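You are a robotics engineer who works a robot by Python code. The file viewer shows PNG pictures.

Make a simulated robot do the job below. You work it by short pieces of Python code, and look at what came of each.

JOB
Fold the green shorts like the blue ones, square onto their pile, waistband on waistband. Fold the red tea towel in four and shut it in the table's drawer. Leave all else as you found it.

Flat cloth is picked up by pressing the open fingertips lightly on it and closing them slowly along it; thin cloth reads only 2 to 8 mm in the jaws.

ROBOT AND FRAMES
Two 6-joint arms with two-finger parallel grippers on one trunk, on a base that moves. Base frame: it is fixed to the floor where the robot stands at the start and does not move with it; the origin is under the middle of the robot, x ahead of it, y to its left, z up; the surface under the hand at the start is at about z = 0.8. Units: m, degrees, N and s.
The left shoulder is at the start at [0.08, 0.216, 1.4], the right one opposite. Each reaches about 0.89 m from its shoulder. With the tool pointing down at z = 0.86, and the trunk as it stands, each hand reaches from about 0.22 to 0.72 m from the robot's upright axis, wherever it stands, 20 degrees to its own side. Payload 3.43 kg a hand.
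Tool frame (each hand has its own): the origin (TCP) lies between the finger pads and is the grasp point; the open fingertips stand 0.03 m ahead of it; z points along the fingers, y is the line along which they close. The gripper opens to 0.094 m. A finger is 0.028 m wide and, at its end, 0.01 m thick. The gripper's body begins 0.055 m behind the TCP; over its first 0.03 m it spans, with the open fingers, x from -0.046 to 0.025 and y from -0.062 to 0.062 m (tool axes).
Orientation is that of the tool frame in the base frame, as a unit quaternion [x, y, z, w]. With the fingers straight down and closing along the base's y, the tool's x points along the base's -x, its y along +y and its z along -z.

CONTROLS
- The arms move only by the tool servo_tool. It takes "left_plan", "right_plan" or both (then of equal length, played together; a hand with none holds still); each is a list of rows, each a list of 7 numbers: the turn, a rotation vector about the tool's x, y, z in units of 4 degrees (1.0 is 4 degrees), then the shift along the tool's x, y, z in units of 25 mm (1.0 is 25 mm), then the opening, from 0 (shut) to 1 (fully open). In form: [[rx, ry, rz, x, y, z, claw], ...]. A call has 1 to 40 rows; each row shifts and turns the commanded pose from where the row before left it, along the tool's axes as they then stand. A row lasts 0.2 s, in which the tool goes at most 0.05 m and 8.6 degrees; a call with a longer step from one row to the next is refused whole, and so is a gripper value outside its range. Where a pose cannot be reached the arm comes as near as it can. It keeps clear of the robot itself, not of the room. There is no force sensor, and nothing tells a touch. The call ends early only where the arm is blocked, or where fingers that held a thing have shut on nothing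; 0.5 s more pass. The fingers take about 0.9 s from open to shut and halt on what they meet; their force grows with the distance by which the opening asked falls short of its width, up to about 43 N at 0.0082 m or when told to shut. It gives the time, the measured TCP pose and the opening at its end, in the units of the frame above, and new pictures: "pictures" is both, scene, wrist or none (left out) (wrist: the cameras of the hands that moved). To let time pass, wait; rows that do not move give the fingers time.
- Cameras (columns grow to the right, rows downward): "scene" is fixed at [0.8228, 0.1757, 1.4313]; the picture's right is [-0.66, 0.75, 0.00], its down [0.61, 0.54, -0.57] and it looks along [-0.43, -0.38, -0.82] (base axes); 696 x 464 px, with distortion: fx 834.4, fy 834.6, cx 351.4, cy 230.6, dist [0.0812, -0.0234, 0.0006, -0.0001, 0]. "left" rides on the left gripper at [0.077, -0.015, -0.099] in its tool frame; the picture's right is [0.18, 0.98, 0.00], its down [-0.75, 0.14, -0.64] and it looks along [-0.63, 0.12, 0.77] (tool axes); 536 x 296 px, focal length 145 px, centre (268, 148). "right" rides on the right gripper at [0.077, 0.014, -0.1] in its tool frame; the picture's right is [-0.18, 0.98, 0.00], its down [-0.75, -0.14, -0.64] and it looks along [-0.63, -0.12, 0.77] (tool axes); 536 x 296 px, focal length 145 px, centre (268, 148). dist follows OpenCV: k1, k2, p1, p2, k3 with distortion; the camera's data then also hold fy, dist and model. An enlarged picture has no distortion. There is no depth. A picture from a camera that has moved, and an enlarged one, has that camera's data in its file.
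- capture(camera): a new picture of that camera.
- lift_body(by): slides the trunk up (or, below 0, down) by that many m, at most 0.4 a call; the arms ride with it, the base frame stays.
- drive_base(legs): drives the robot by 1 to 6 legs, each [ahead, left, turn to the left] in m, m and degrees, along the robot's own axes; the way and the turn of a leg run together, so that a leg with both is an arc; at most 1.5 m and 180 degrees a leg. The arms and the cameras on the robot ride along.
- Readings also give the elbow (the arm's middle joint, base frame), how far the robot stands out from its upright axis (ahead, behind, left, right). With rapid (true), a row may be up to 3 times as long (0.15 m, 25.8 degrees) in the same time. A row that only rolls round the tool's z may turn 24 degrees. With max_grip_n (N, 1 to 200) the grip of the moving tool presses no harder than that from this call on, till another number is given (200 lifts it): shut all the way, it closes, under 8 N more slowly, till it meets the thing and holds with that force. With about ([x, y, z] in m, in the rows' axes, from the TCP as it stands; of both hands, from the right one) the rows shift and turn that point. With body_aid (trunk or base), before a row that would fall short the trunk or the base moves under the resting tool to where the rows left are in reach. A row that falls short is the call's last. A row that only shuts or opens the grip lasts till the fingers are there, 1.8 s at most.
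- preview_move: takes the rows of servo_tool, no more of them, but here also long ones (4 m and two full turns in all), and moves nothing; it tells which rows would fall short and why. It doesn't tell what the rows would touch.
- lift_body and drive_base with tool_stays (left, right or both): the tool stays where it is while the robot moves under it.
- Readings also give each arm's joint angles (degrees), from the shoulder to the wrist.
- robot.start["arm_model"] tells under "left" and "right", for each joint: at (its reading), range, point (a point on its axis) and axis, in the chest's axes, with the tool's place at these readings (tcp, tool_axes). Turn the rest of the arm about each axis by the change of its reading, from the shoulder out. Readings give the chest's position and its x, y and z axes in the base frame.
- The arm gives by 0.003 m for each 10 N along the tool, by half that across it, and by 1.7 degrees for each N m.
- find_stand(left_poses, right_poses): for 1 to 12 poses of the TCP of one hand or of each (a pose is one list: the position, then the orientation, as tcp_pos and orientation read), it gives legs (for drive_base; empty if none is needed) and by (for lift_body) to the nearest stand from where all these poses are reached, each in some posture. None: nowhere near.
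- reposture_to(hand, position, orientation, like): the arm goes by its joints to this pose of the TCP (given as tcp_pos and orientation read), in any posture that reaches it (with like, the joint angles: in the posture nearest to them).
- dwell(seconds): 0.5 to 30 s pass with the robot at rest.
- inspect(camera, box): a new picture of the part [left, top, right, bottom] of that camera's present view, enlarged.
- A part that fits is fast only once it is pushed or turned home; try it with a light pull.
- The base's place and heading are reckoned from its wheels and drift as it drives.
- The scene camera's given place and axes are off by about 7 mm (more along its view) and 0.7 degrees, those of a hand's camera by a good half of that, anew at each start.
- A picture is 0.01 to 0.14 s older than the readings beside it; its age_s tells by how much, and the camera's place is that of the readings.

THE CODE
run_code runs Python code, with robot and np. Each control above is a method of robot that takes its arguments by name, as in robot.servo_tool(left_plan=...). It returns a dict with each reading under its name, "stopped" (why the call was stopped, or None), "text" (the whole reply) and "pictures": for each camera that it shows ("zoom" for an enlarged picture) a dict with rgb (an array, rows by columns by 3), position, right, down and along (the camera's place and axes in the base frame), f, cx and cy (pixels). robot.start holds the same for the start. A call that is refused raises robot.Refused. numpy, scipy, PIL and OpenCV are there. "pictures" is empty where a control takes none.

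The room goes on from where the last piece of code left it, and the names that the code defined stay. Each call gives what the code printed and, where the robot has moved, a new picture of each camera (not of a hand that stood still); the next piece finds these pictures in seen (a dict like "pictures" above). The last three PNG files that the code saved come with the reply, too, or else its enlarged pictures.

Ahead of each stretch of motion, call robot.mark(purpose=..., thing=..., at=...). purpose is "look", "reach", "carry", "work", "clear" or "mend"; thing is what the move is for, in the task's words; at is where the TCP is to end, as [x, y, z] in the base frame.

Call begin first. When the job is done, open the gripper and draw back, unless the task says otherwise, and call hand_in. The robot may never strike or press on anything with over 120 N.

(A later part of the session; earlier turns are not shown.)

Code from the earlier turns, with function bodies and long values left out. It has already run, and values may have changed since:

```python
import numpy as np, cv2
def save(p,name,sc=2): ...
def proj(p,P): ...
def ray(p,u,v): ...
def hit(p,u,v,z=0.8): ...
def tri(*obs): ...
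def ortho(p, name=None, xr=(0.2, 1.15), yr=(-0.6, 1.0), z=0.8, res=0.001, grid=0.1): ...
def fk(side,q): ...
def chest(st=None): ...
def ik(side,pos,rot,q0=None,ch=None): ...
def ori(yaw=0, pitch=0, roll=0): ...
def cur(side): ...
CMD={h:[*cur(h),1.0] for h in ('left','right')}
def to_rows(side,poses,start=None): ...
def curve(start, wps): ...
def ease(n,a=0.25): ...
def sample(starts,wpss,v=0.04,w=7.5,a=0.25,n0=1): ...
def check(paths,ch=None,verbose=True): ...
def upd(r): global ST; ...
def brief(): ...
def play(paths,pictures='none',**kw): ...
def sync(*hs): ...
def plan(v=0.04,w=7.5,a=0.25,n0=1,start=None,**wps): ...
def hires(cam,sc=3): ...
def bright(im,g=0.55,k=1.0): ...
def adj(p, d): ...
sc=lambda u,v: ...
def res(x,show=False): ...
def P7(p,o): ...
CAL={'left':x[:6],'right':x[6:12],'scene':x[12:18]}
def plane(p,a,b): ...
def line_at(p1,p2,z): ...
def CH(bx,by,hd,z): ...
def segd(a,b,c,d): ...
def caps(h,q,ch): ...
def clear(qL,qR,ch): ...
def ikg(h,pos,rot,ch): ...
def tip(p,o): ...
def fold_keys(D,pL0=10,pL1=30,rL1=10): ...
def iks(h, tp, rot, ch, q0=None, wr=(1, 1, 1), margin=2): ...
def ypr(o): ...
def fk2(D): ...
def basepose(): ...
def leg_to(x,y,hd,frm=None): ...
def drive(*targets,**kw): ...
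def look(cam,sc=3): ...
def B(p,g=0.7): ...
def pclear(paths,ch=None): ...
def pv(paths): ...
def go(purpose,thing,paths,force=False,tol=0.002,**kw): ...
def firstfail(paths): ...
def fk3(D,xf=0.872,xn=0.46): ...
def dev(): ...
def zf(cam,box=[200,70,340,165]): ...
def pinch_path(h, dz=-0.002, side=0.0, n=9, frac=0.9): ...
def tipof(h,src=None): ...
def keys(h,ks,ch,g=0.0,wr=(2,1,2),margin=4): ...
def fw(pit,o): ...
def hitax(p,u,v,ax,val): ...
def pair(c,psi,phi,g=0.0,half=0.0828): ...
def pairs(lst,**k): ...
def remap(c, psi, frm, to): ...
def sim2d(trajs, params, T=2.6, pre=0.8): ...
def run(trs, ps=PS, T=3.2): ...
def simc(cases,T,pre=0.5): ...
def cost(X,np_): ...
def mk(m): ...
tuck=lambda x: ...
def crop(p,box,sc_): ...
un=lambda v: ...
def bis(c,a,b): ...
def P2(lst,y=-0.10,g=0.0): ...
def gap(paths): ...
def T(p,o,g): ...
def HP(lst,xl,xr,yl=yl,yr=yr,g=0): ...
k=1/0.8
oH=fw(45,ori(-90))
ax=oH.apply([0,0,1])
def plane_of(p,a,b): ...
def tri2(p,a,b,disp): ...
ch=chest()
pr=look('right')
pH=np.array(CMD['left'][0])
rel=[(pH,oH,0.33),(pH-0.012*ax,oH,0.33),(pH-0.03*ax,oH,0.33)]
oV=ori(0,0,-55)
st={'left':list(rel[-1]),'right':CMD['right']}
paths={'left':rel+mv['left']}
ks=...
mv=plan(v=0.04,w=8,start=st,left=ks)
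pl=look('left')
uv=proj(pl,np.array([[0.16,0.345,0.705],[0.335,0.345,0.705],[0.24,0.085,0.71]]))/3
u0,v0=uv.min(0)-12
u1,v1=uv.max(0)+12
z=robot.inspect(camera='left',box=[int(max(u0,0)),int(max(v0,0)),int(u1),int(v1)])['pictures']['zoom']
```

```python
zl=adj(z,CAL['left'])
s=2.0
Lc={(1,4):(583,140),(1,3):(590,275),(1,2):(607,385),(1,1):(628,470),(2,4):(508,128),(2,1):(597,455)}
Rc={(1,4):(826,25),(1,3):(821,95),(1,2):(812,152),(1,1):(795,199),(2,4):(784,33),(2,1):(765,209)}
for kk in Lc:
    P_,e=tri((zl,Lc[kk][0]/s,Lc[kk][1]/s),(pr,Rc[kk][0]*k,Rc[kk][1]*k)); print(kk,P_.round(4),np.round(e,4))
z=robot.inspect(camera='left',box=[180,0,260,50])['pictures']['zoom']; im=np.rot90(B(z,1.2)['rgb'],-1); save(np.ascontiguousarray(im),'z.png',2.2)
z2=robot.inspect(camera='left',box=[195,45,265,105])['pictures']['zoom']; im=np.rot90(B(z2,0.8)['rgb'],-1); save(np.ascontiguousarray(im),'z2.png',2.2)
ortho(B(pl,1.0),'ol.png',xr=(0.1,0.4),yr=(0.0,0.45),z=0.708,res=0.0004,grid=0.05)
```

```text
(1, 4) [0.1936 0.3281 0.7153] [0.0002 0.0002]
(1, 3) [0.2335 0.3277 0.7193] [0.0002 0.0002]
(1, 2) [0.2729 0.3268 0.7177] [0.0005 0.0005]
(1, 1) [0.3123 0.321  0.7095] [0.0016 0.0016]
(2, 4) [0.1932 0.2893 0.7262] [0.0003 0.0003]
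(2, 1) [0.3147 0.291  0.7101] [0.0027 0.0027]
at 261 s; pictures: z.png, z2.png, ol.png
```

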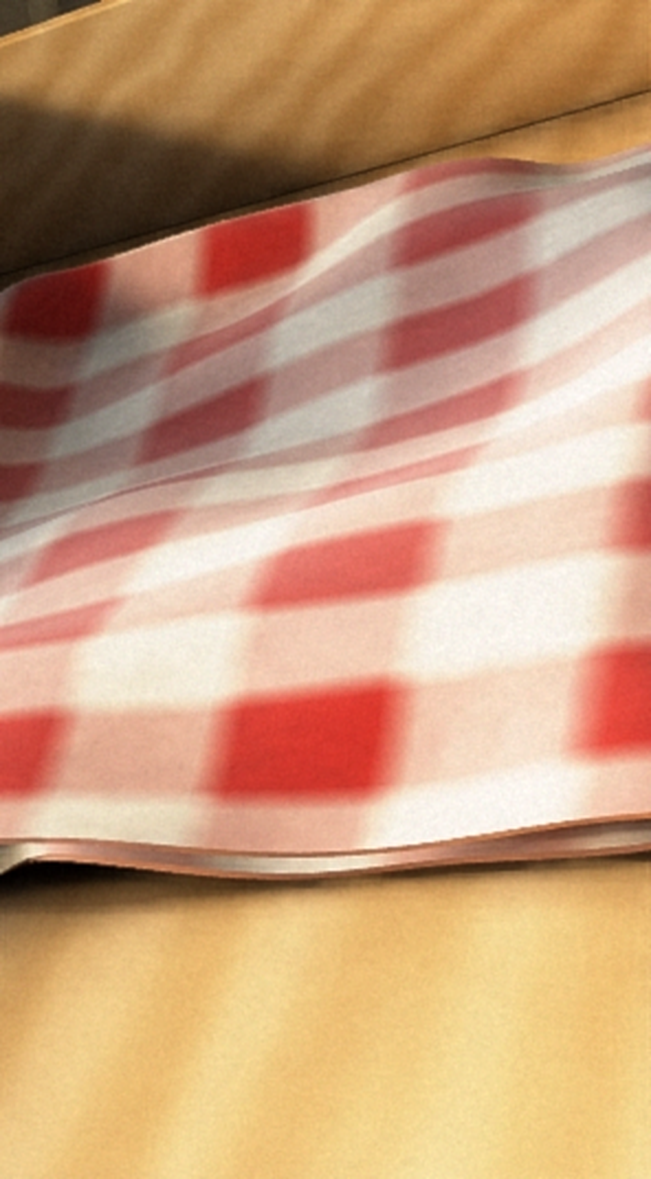

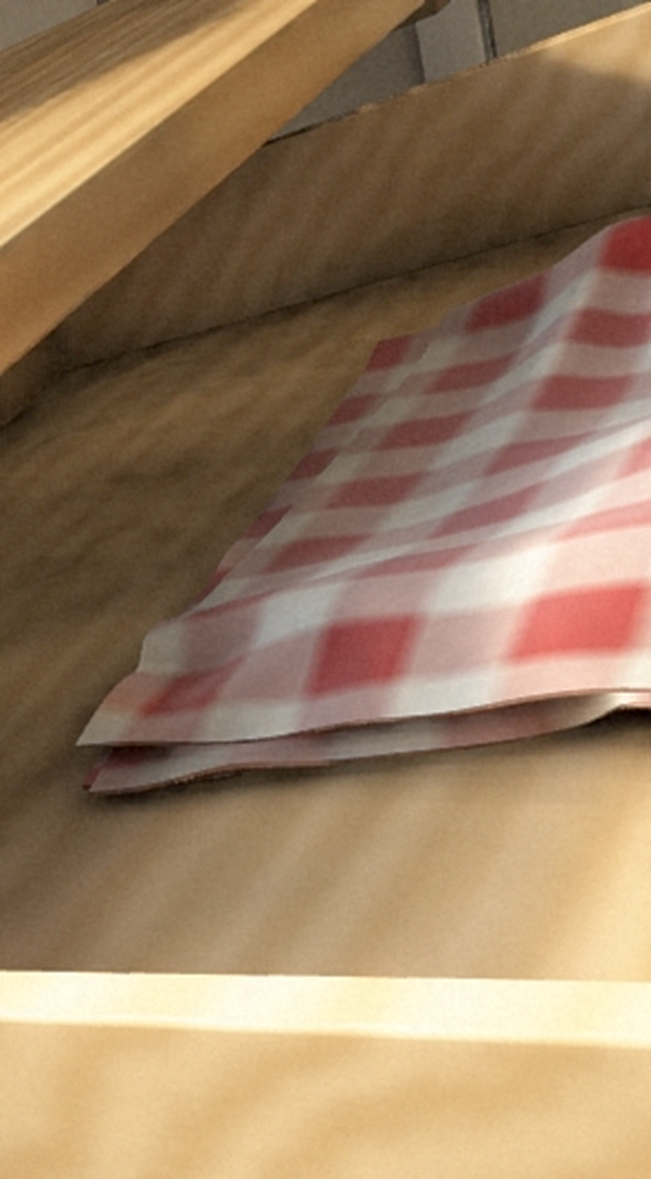

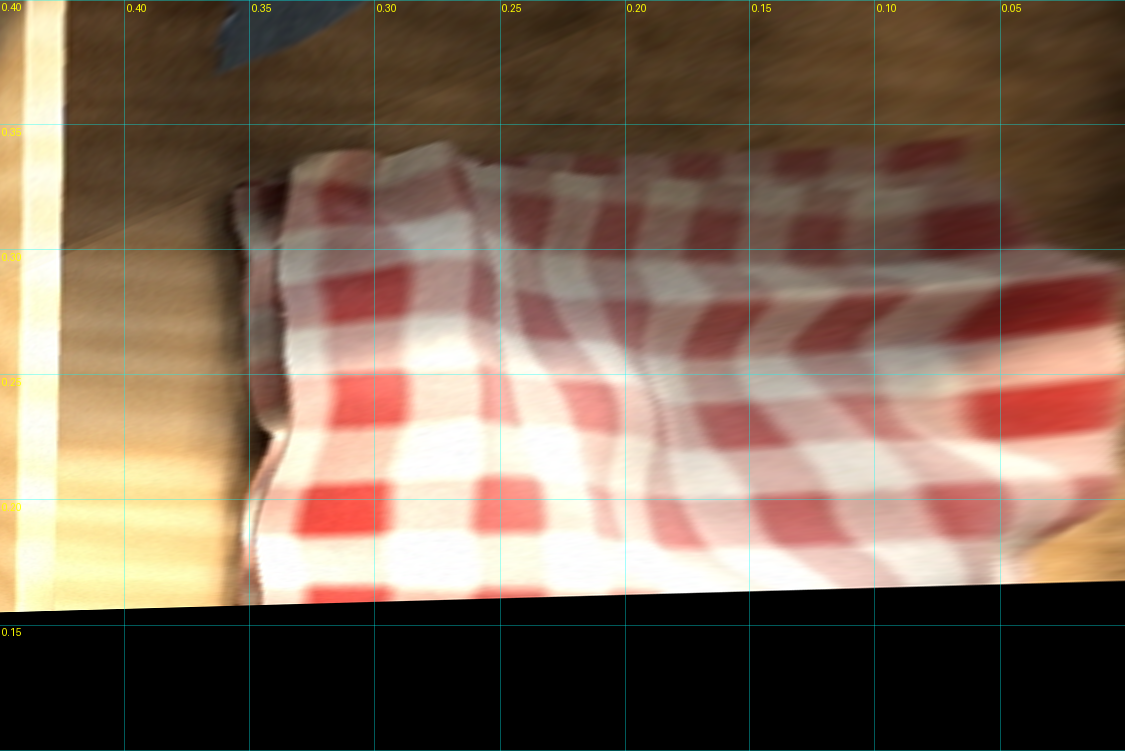

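```python
oP=ori(0,0,3)
paths=plan(v=0.03,right=[T((0.25,0.10,0.81),ori(0,0,6),0.55),T((0.243,0.089,0.752),oP,0.64)])
r=go('mend','red tea towel',paths)
pr2=look('right'); save(B(pr2,1.0),'r.png',0.8)
pl=look('left'); save(B(pl,0.9),'l.png',0.8)
ortho(B(pr2,1.0),'or.png',xr=(0.14,0.36),yr=(0.0,0.25),z=0.712,res=0.0003,grid=0.02)
```

```text
right 6 rows err 0.0000 at 4 qmin [ -10.   25.   71.    3. -109.   11.] qmax [-10.  31.  81.  14. -95.  15.] elbow zmin 0.990 dq 4.0
clearance min 0.319 at 0
preview: every row is in reach
left [0.2413, 0.5838, 0.8178] [0.048, 0.893, -0.437, 0.094] w 0.031 cmd [0.2412 0.5836 0.8181] q [34.6, 48.1, 0.0, 20.9, 46.2, -96.5, -47.6]
right [0.2434, 0.0874, 0.7811] [-0.001, 1.0, 0.026, 0.0] w 0.0607 cmd [0.243  0.0874 0.782 ] q [-10.3, 24.8, 0.0, 71.1, 2.9, -95.3, 11.0]
base [-0.3354, 0.1956, 0.6] chest [-0.3346, 0.1964, 1.3039] out [0.62, 0.38, 0.61, 0.34] t 262.8
at 263 s; pictures: scene, right, r.png, l.png, or.png
```

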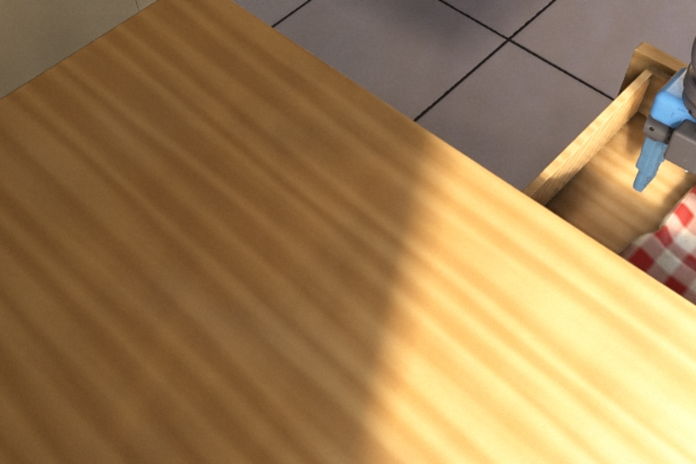

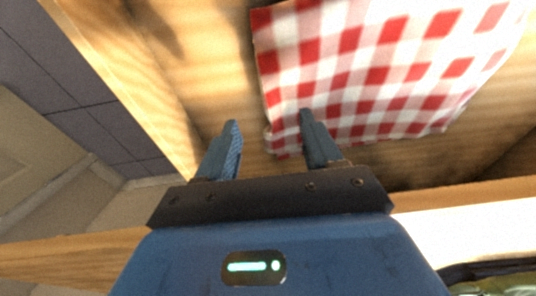

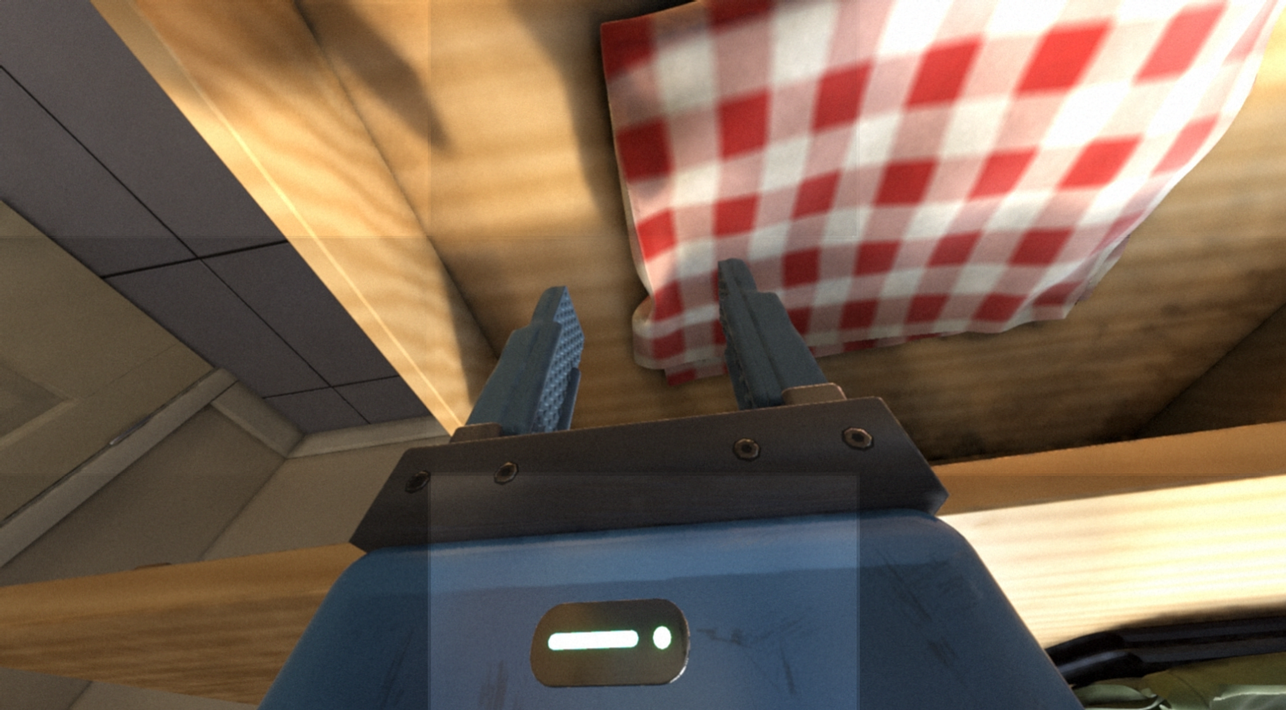

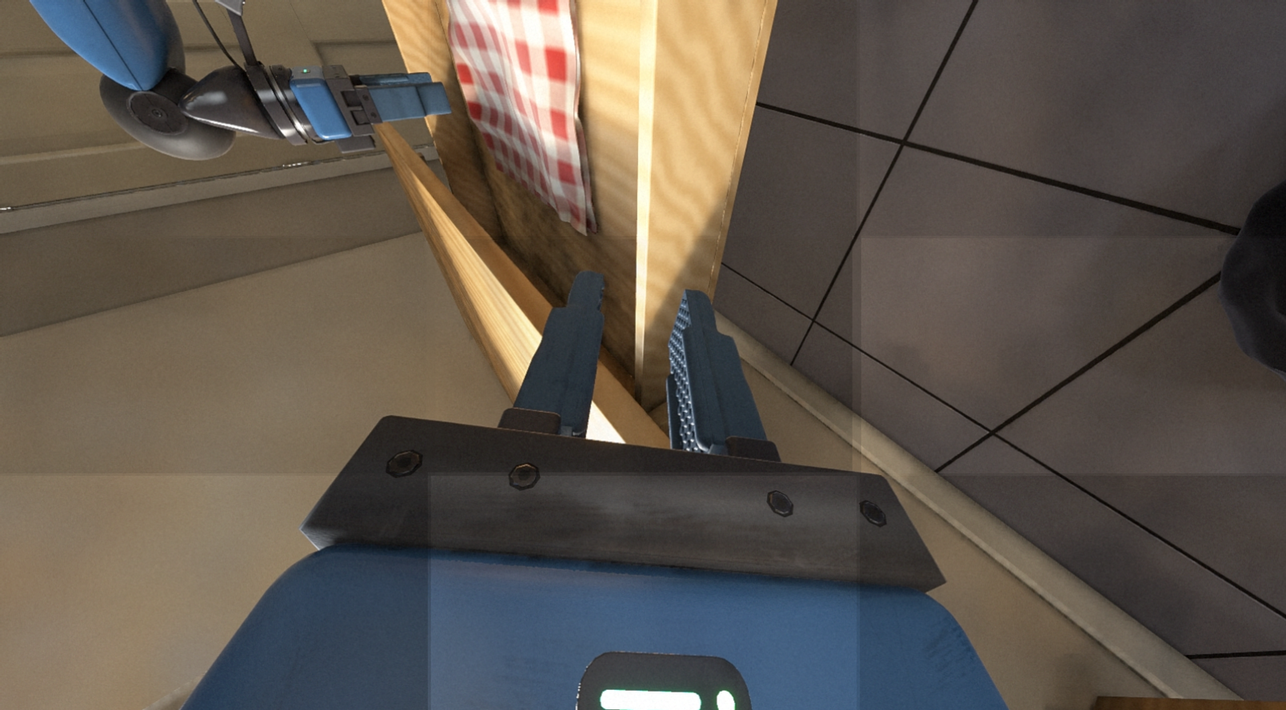

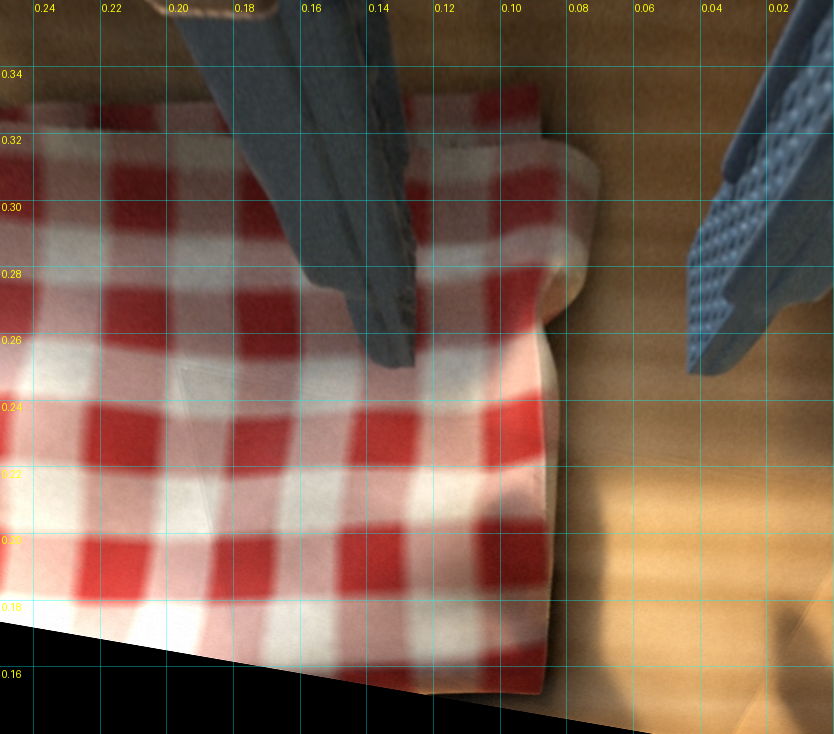

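```python
o0=ori(0); c=(0.241,0.0905)
a=plan(v=0.014,right=[T((*c,0.73),o0,0.5),T((*c,0.711),o0,0.47)])
a['right']+=[T((*c,0.711),o0,0.3),T((*c,0.711),o0,0.15),T((*c,0.711),o0,0.0)]
r=go('mend','red tea towel',a)
pr2=look('right'); save(B(pr2,1.0),'r.png',0.8)
z=robot.inspect(camera='left',box=[165,0,265,105])['pictures']['zoom']; im=np.rot90(B(z,1.0)['rgb'],-1); save(np.ascontiguousarray(im),'z.png',2.2)
```

```text
right 7 rows err 0.0000 at 1 qmin [-12.  25.  63.   0. -94.  12.] qmax [-11.  25.  70.   2. -88.  12.] elbow zmin 0.990 dq 3.0
clearance min 0.319 at 3
preview: every row is in reach
left [0.2414, 0.5839, 0.8178] [0.048, 0.893, -0.437, 0.094] w 0.031 cmd [0.2412 0.5836 0.8181] q [34.6, 48.1, 0.0, 20.9, 46.2, -96.5, -47.6]
right [0.242, 0.0911, 0.7398] [-0.002, 1.0, 0.001, 0.0] w 0.002 cmd [0.241  0.0905 0.741 ] q [-11.8, 25.7, 0.0, 62.3, 0.1, -87.9, 12.2]
base [-0.3354, 0.1956, 0.6] chest [-0.3345, 0.1965, 1.3039] out [0.62, 0.38, 0.61, 0.34] t 265.4
at 265 s; pictures: scene, right, r.png, z.png
```

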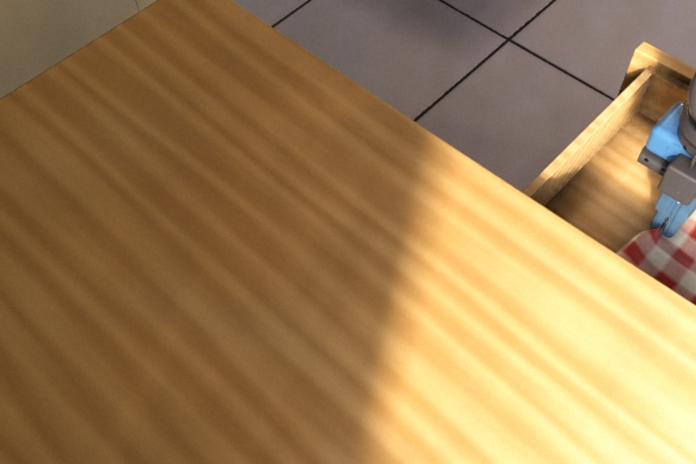

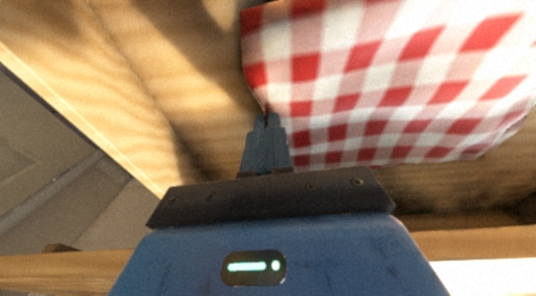

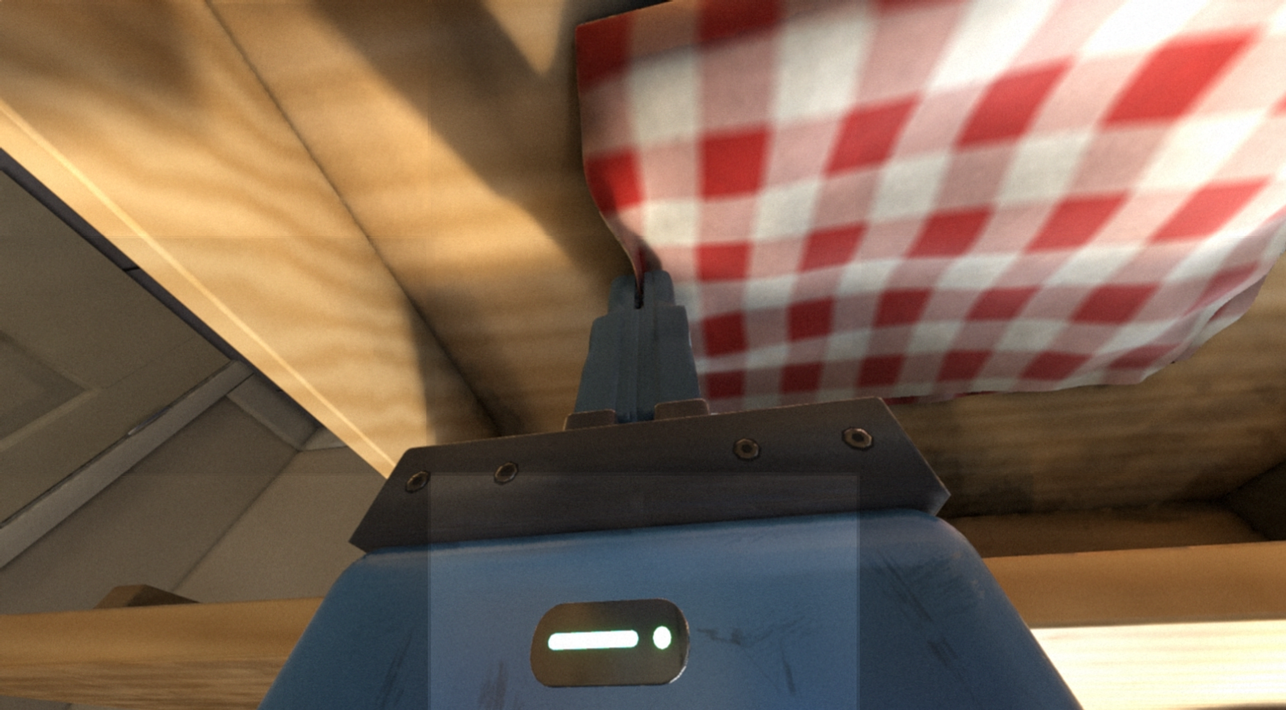

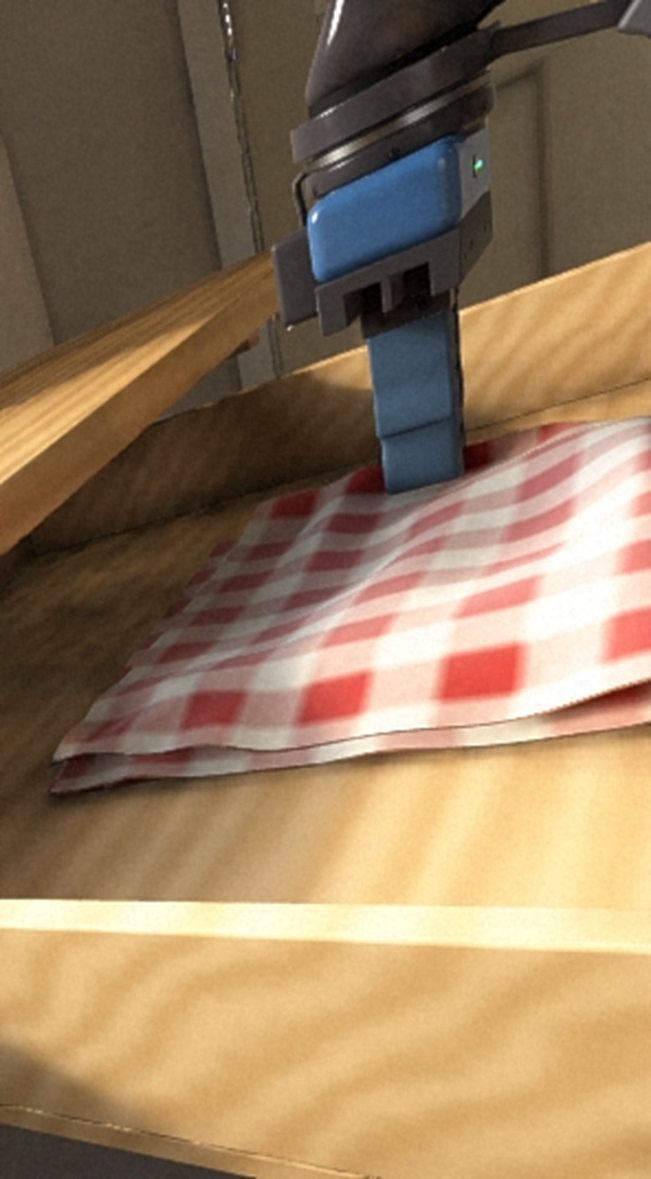

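```python
path=[T((0.241,0.0905,0.713),o0,0.16),T((0.241,0.092,0.724),o0,0.3),T((0.241,0.095,0.732),o0,0.55),T((0.241,0.0965,0.729),o0,0.61),T((0.241,0.0965,0.718),o0,0.61),T((0.241,0.0965,0.709),o0,0.61),T((0.241,0.0965,0.7045),o0,0.61)]
keep=list(CMD['right']); CMD['right']=list(path[-1]); pp=pinch_path('right',dz=-0.002,side=1,n=9,frac=1.0); CMD['right']=keep
r=go('mend','red tea towel',{'right':path+pp})
pr2=look('right'); save(B(pr2,1.0),'r.png',0.8)
z=robot.inspect(camera='left',box=[165,0,265,105])['pictures']['zoom']; im=np.rot90(B(z,1.0)['rgb'],-1); save(np.ascontiguousarray(im),'z.png',2.0)
```

```text
right 20 rows err 0.0000 at 18 qmin [-15.  25.  58.   0. -92.  12.] qmax [-12.  27.  67.   0. -86.  16.] elbow zmin 0.992 dq 2.0
clearance min 0.317 at 18
preview: every row is in reach
left [0.241, 0.5837, 0.8182] [0.048, 0.894, -0.436, 0.094] w 0.031 cmd [0.2412 0.5836 0.8181] q [34.6, 48.1, 0.0, 20.9, 46.2, -96.5, -47.6]
right [0.2424, 0.1227, 0.7334] [-0.002, 1.0, -0.002, 0.001] w 0.0045 cmd [0.241  0.1224 0.7325] q [-15.4, 27.7, 0.0, 57.8, -0.2, -85.4, 15.8]
base [-0.3354, 0.1956, 0.6] chest [-0.3352, 0.1962, 1.3039] out [0.62, 0.38, 0.61, 0.34] t 270.3
at 270 s; pictures: scene, right, r.png, z.png
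```

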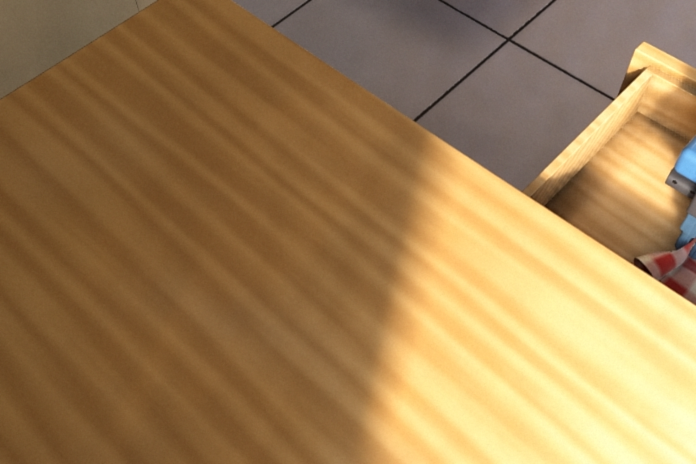

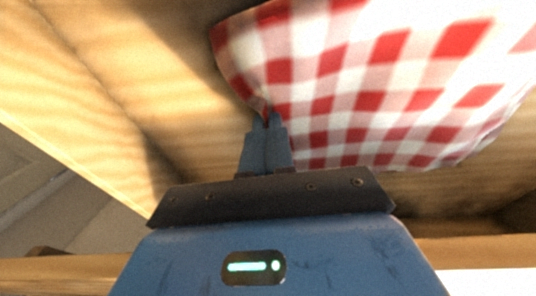

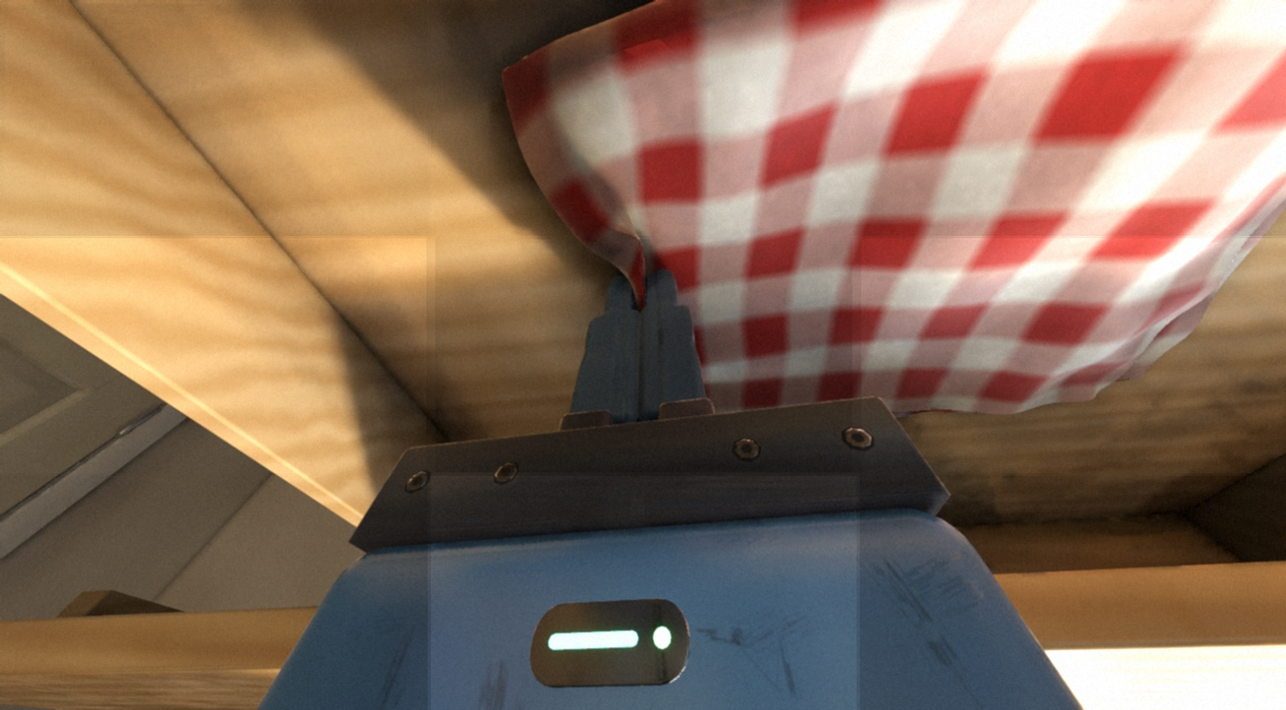

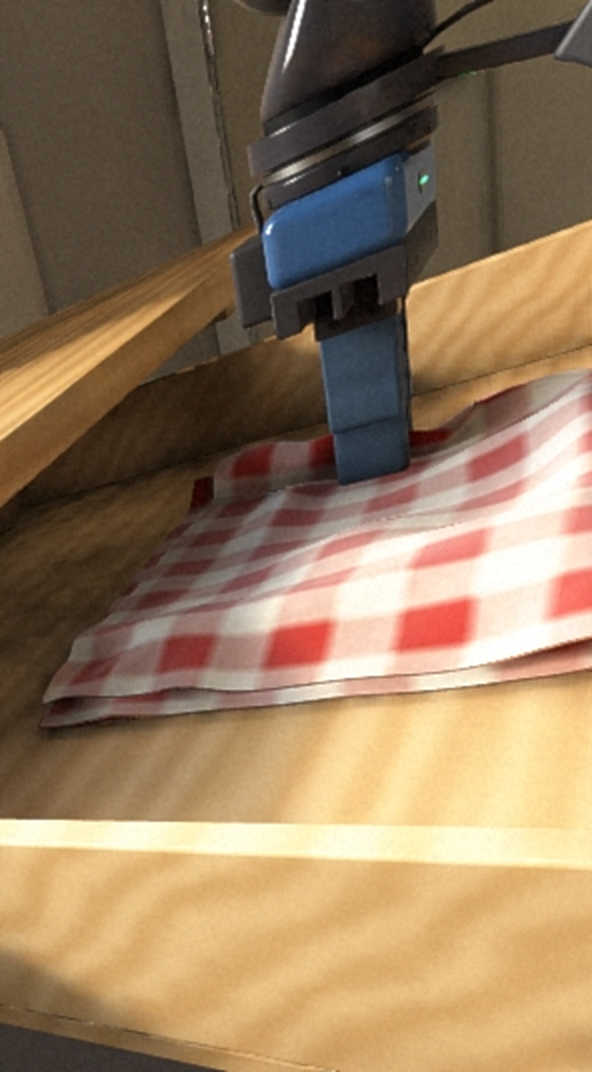

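```python
X=0.241
kc=keys('right',[((X,0.13,0.75),ori(0,0,3)),((X,0.185,0.835),ori(0,2,10)),((X,0.29,0.925),ori(0,6,20)),((X,0.38,0.968),ori(0,5,27)),((X,0.445,0.972),ori(0,3,30))],ch)
up=plan(v=0.026,a=0.3,right=kc)
r=go('mend','red tea towel',up)
pr2=look('right'); save(B(pr2,1.0),'r.png',0.8)
pl=look('left'); save(np.ascontiguousarray(np.rot90(B(pl,0.9)['rgb'][:600,:1100],-1)),'l.png',1.1)
```

```text
right [0.241 0.13  0.75 ] [0 0 3] [-15.  26.  69.   3. -94.  16.] 0.0
  right [0.241 0.185 0.835] [ 0  2 10] [ -18.   27.   81.    9. -104.   21.] 0.0
  right [0.241 0.29  0.925] [ 0  6 20] [ -25.   33.   87.   16. -105.   31.] 0.0
  right [0.241 0.38  0.968] [ 0  5 27] [ -31.   40.   79.   21. -100.   38.] 0.0
  right [0.241 0.445 0.972] [ 0  3 30] [-35.  47.  67.  22. -93.  40.] 0.0
right 23 rows err 0.0000 at 15 qmin [ -35.   26.   60.    0. -106.   16.] qmax [-15.  47.  86.  22. -87.  40.] elbow zmin 0.994 dq 3.0
clearance min 0.136 at 22
preview: every row is in reach
left [0.2415, 0.584, 0.8177] [0.048, 0.893, -0.437, 0.094] w 0.031 cmd [0.2412 0.5836 0.8181] q [34.6, 48.1, 0.0, 20.9, 46.2, -96.5, -47.6]
right [0.2402, 0.4319, 0.9972] [-0.006, 0.966, 0.259, 0.026] w 0.0043 cmd [0.2396 0.43   0.9979] q [-35.2, 46.6, 0.0, 66.9, 22.2, -92.4, 40.2]
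base [-0.3354, 0.1956, 0.6] chest [-0.3344, 0.1967, 1.3039] out [0.62, 0.38, 0.61, 0.34] t 275.3
at 277 s; pictures: scene, right, r.png, l.png
```

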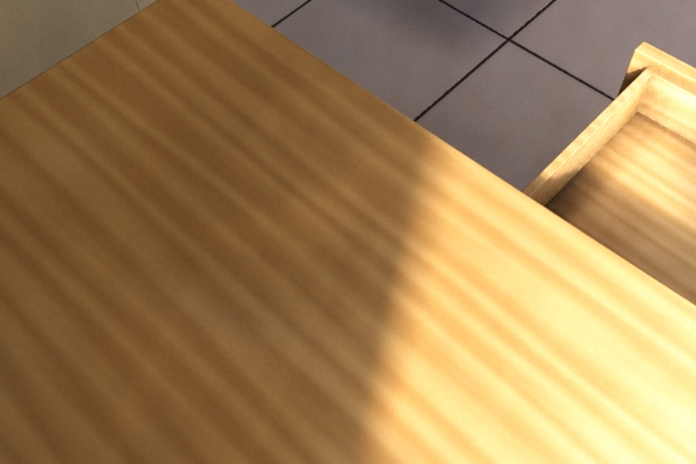

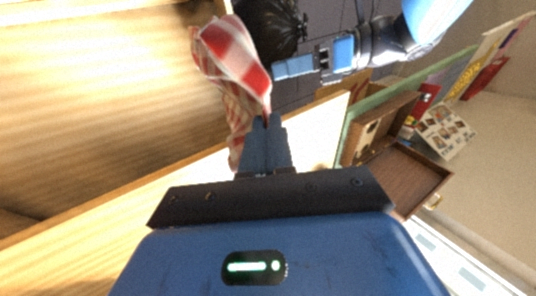

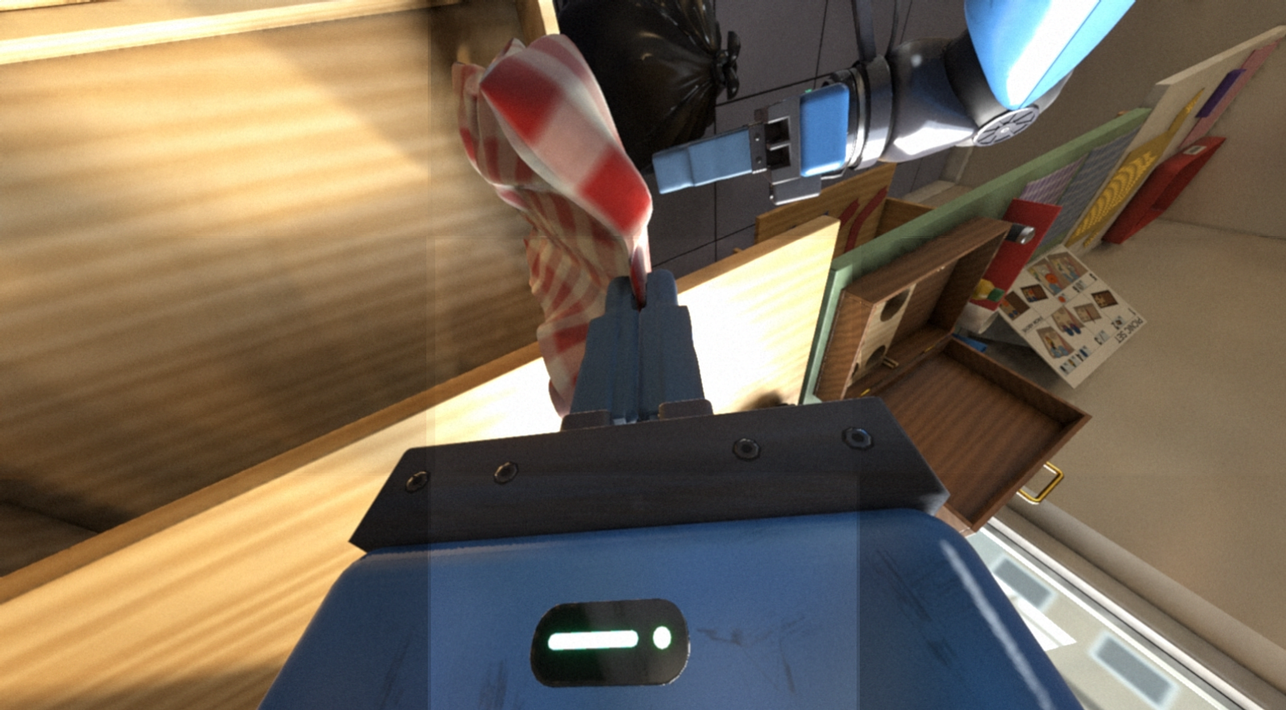

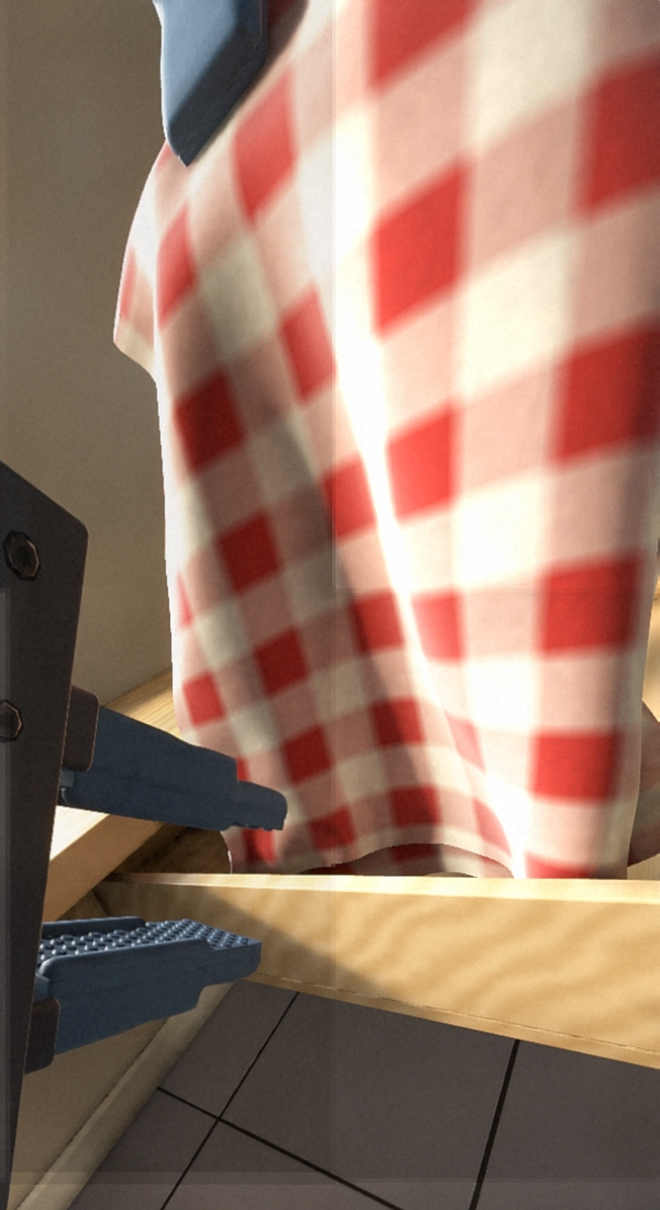

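```python
z=robot.inspect(camera='right',box=[175,10,255,90])['pictures']['zoom']; save(B(z,0.7),'z.png',3.0 if z['rgb'].shape[1]<400 else 2.0)
z=robot.inspect(camera='right',box=[190,70,270,140])['pictures']['zoom']; save(B(z,0.7),'z2.png',2.0)
z=robot.inspect(camera='left',box=[200,0,280,50])['pictures']['zoom']; im=np.rot90(B(z,0.8)['rgb'],-1); save(np.ascontiguousarray(im),'z3.png',1.8)
```

```text
at 277 s; pictures: z.png, z2.png, z3.png
```

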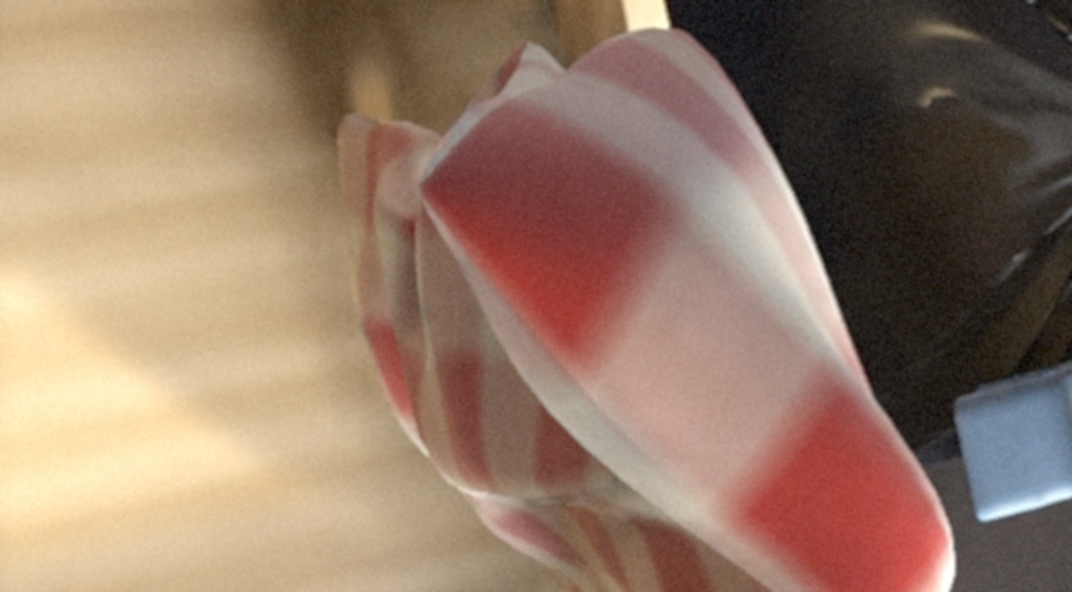

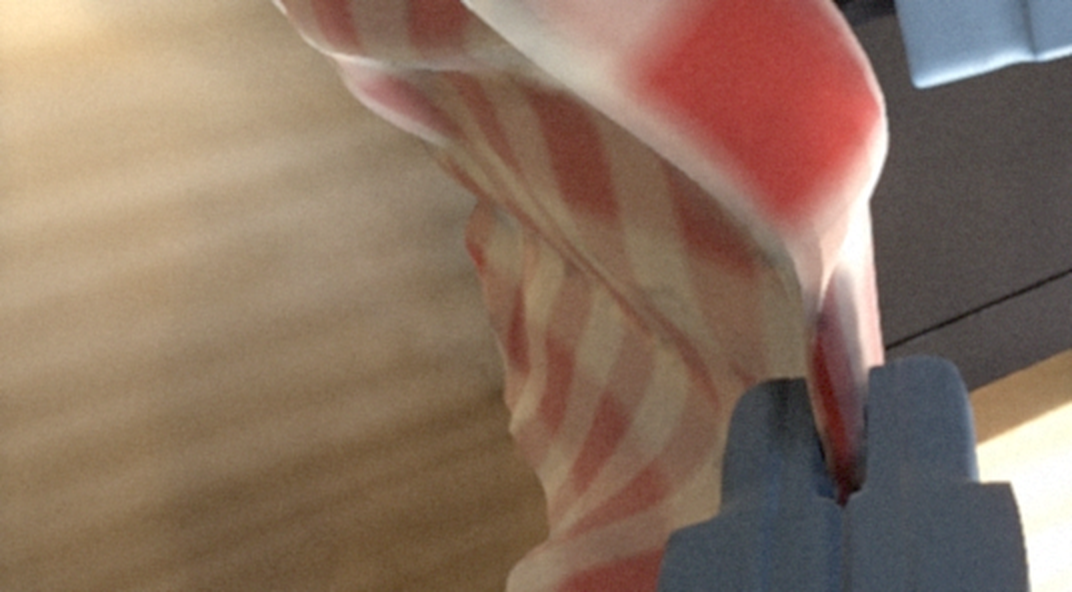

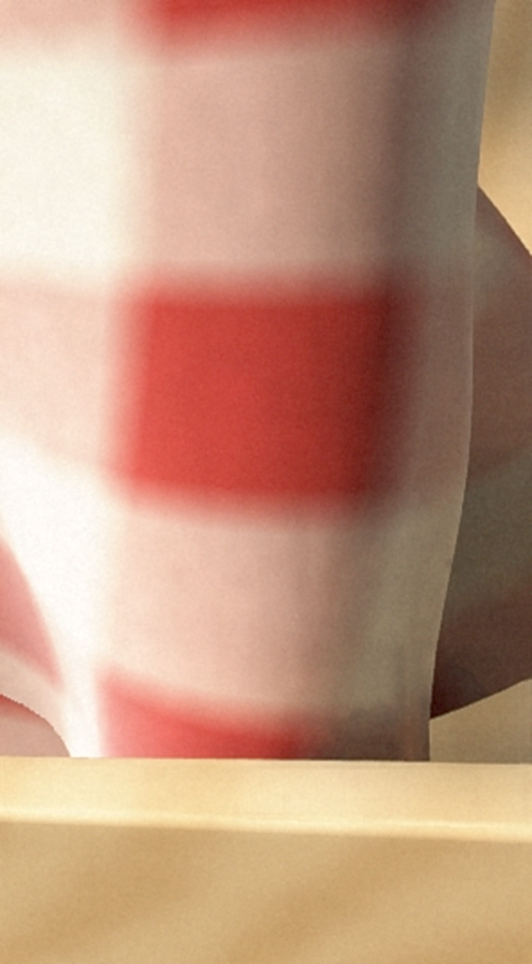

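```python
for tp in((0.241,0.56,0.975),(0.235,0.58,0.975),(0.235,0.58,0.93),(0.235,0.60,0.97)):
    for o in(ori(0,3,45),ori(0,3,60),ori(0,3,70)):
        keys('right',[(tp,o)],ch,wr=(0.5,2,2))
# bottom corners of the hanging halves from the right camera, at 0.25 m from the tips
tp=tipof('right'); o_=np.array(pr2['position'])
for nm,uv,L in(('lower near',(455,68),0.24),('lower mid',(470,165),0.215),('lower far',(528,245),0.235),('top near',(515,40),0.25)):
    d=ray(pr2,uv[0]*k,uv[1]*k); ts=np.linspace(0.2,0.5,301); Q=o_+ts[:,None]*d; i=np.argmin(abs(np.linalg.norm(Q-tp,axis=1)-L)); print(nm,Q[i].round(3))
```

```text
right [0.241 0.56  0.975] [ 0  3 45] [-40.  55.  45.  33. -69.  36.] 0.0
  right [0.241 0.56  0.975] [ 0  3 60] [-37.  48.  49.  50. -61.  25.] 0.0
  right [0.241 0.56  0.975] [ 0  3 70] [-36.  46.  46.  64. -56.  14.] 0.0
  right [0.235 0.58  0.975] [ 0  3 45] [-42.  58.  39.  33. -65.  35.] 0.0
  right [0.235 0.58  0.975] [ 0  3 60] [-39.  51.  44.  50. -58.  25.] 0.0
  right [0.235 0.58  0.975] [ 0  3 70] [-37.  48.  42.  65. -54.  13.] 0.0
  right [0.235 0.58  0.93 ] [ 0  3 45] [-42.  59.  28.  36. -57.  29.] 0.0
  right [0.235 0.58  0.93 ] [ 0  3 60] [-39.  52.  33.  56. -52.  15.] 0.0
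  right [0.235 0.58  0.93 ] [ 0  3 69] [-38.  52.  26.  73. -49.  -1.] 0.0
  right [0.235 0.6   0.97 ] [ 0  3 45] [-43.  64.  25.  35. -58.  32.] 0.0
  right [0.235 0.6   0.97 ] [ 0  3 60] [-40.  55.  34.  52. -54.  21.] 0.0
  right [0.235 0.6   0.97 ] [ 0  3 70] [-39.  54.  31.  69. -50.   6.] 0.0
lower near [0.153 0.433 0.749]
lower mid [0.209 0.415 0.761]
lower far [0.287 0.436 0.742]
top near [0.145 0.481 0.744]
at 277 s; pictures: none, as the robot has not moved
```

```python
ks=keys('left',[((0.12,0.555,0.83),ori(-25,28,-28)),((0.025,0.38,0.81),fw(32,ori(-68,0,-10)))],ch,g=0.34)
ks+=[(pH-0.04*ax,oH,0.34),(pH,oH,0.34)]
ml=plan(v=0.04,w=8,left=ks)['left']
X=0.238
kc=keys('right',[((X,0.52,0.99),ori(0,3,39)),((X,0.58,0.975),ori(0,3,45)),((X,0.582,0.935),ori(0,3,46))],ch)
mr=plan(v=0.022,a=0.35,right=kc)['right']
n=max(len(ml),10+len(mr))
paths={'left':ml+[ml[-1]]*(n-len(ml)),'right':[tuple(CMD['right'])]*(n-len(mr))+mr}
print(len(ml),len(mr),[(q[0]+q[1].apply([0,0,.03])).round(3).tolist() for q in ml])
check(paths); pclear(paths); pv(paths)
```

```text
left [0.12  0.555 0.83 ] [-26  36 -22] [  42.    9.   97.   44. -111.  -61.] 0.0
  left [0.025 0.38  0.81 ] [-71  11  20] [ -6. -25. 134.   2. -86. -64.] 0.0
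  right [0.238 0.52  0.99 ] [ 0  3 39] [-39.  52.  57.  28. -81.  40.] 0.0
  right [0.238 0.58  0.975] [ 0  3 45] [-41.  58.  38.  34. -65.  35.] 0.0
  right [0.238 0.582 0.935] [ 0  3 46] [-41.  60.  26.  38. -57.  28.] 0.0
23 13 [[0.236, 0.56, 0.803], [0.224, 0.561, 0.806], [0.209, 0.561, 0.811], [0.191, 0.561, 0.816], [0.172, 0.56, 0.822], [0.151, 0.559, 0.827], [0.131, 0.557, 0.829], [0.115, 0.554, 0.83], [0.097, 0.544, 0.828], [0.08, 0.526, 0.826], [0.064, 0.501, 0.823], [0.05, 0.473, 0.821], [0.038, 0.443, 0.818], [0.029, 0.414, 0.814], [0.025, 0.386, 0.811], [0.026, 0.359, 0.806], [0.027, 0.324, 0.794], [0.028, 0.292, 0.778], [0.03, 0.27, 0.761], [0.031, 0.26, 0.747], [0.034, 0.259, 0.734], [0.048, 0.259, 0.721], [0.06, 0.259, 0.712]]
left 23 rows err 0.0000 at 4 qmin [ -52.  -28.   36.  -39. -112.  -76.] qmax [ 42.  41. 134.  46. -55. -27.] elbow zmin 0.940 dq 13.0
right 23 rows err 0.0000 at 16 qmin [-41.  46.  27.  22. -93.  28.] qmax [-35.  60.  67.  38. -57.  41.] elbow zmin 1.081 dq 7.0
clearance min 0.103 at 16
preview: every row is in reach
at 277 s; pictures: scene
```

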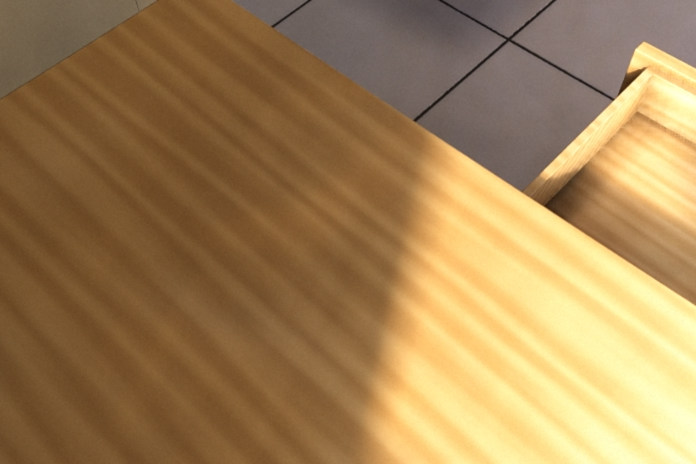

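```python
paths={'right':paths['right'],'left':paths['left']}
r=go('mend','red tea towel',paths)
pr2=look('right'); save(B(pr2,0.9),'r.png',0.8)
pl=look('left'); save(B(pl,0.8),'l.png',0.6)
```

```text
right 23 rows err 0.0000 at 16 qmin [-41.  46.  27.  22. -93.  28.] qmax [-35.  60.  67.  38. -57.  41.] elbow zmin 1.081 dq 7.0
left 23 rows err 0.0000 at 4 qmin [ -52.  -28.   36.  -39. -112.  -76.] qmax [ 42.  41. 134.  46. -55. -27.] elbow zmin 0.940 dq 13.0
clearance min 0.103 at 16
preview: every row is in reach
left [0.0392, 0.259, 0.7325] [0.654, 0.652, 0.271, 0.27] w 0.031 cmd [0.0384 0.2586 0.7331] q [-46.1, -21.0, 0.0, 104.1, -38.1, -54.8, -30.1]
right [0.2376, 0.5614, 0.9549] [-0.008, 0.92, 0.391, 0.023] w 0.0043 cmd [0.2369 0.5604 0.9558] q [-41.3, 60.6, 0.0, 25.2, 38.0, -56.1, 27.6]
base [-0.3354, 0.1956, 0.6] chest [-0.3343, 0.1964, 1.3039] out [0.62, 0.38, 0.39, 0.34] t 282.5
at 283 s; pictures: scene, right, left, r.png, l.png
```

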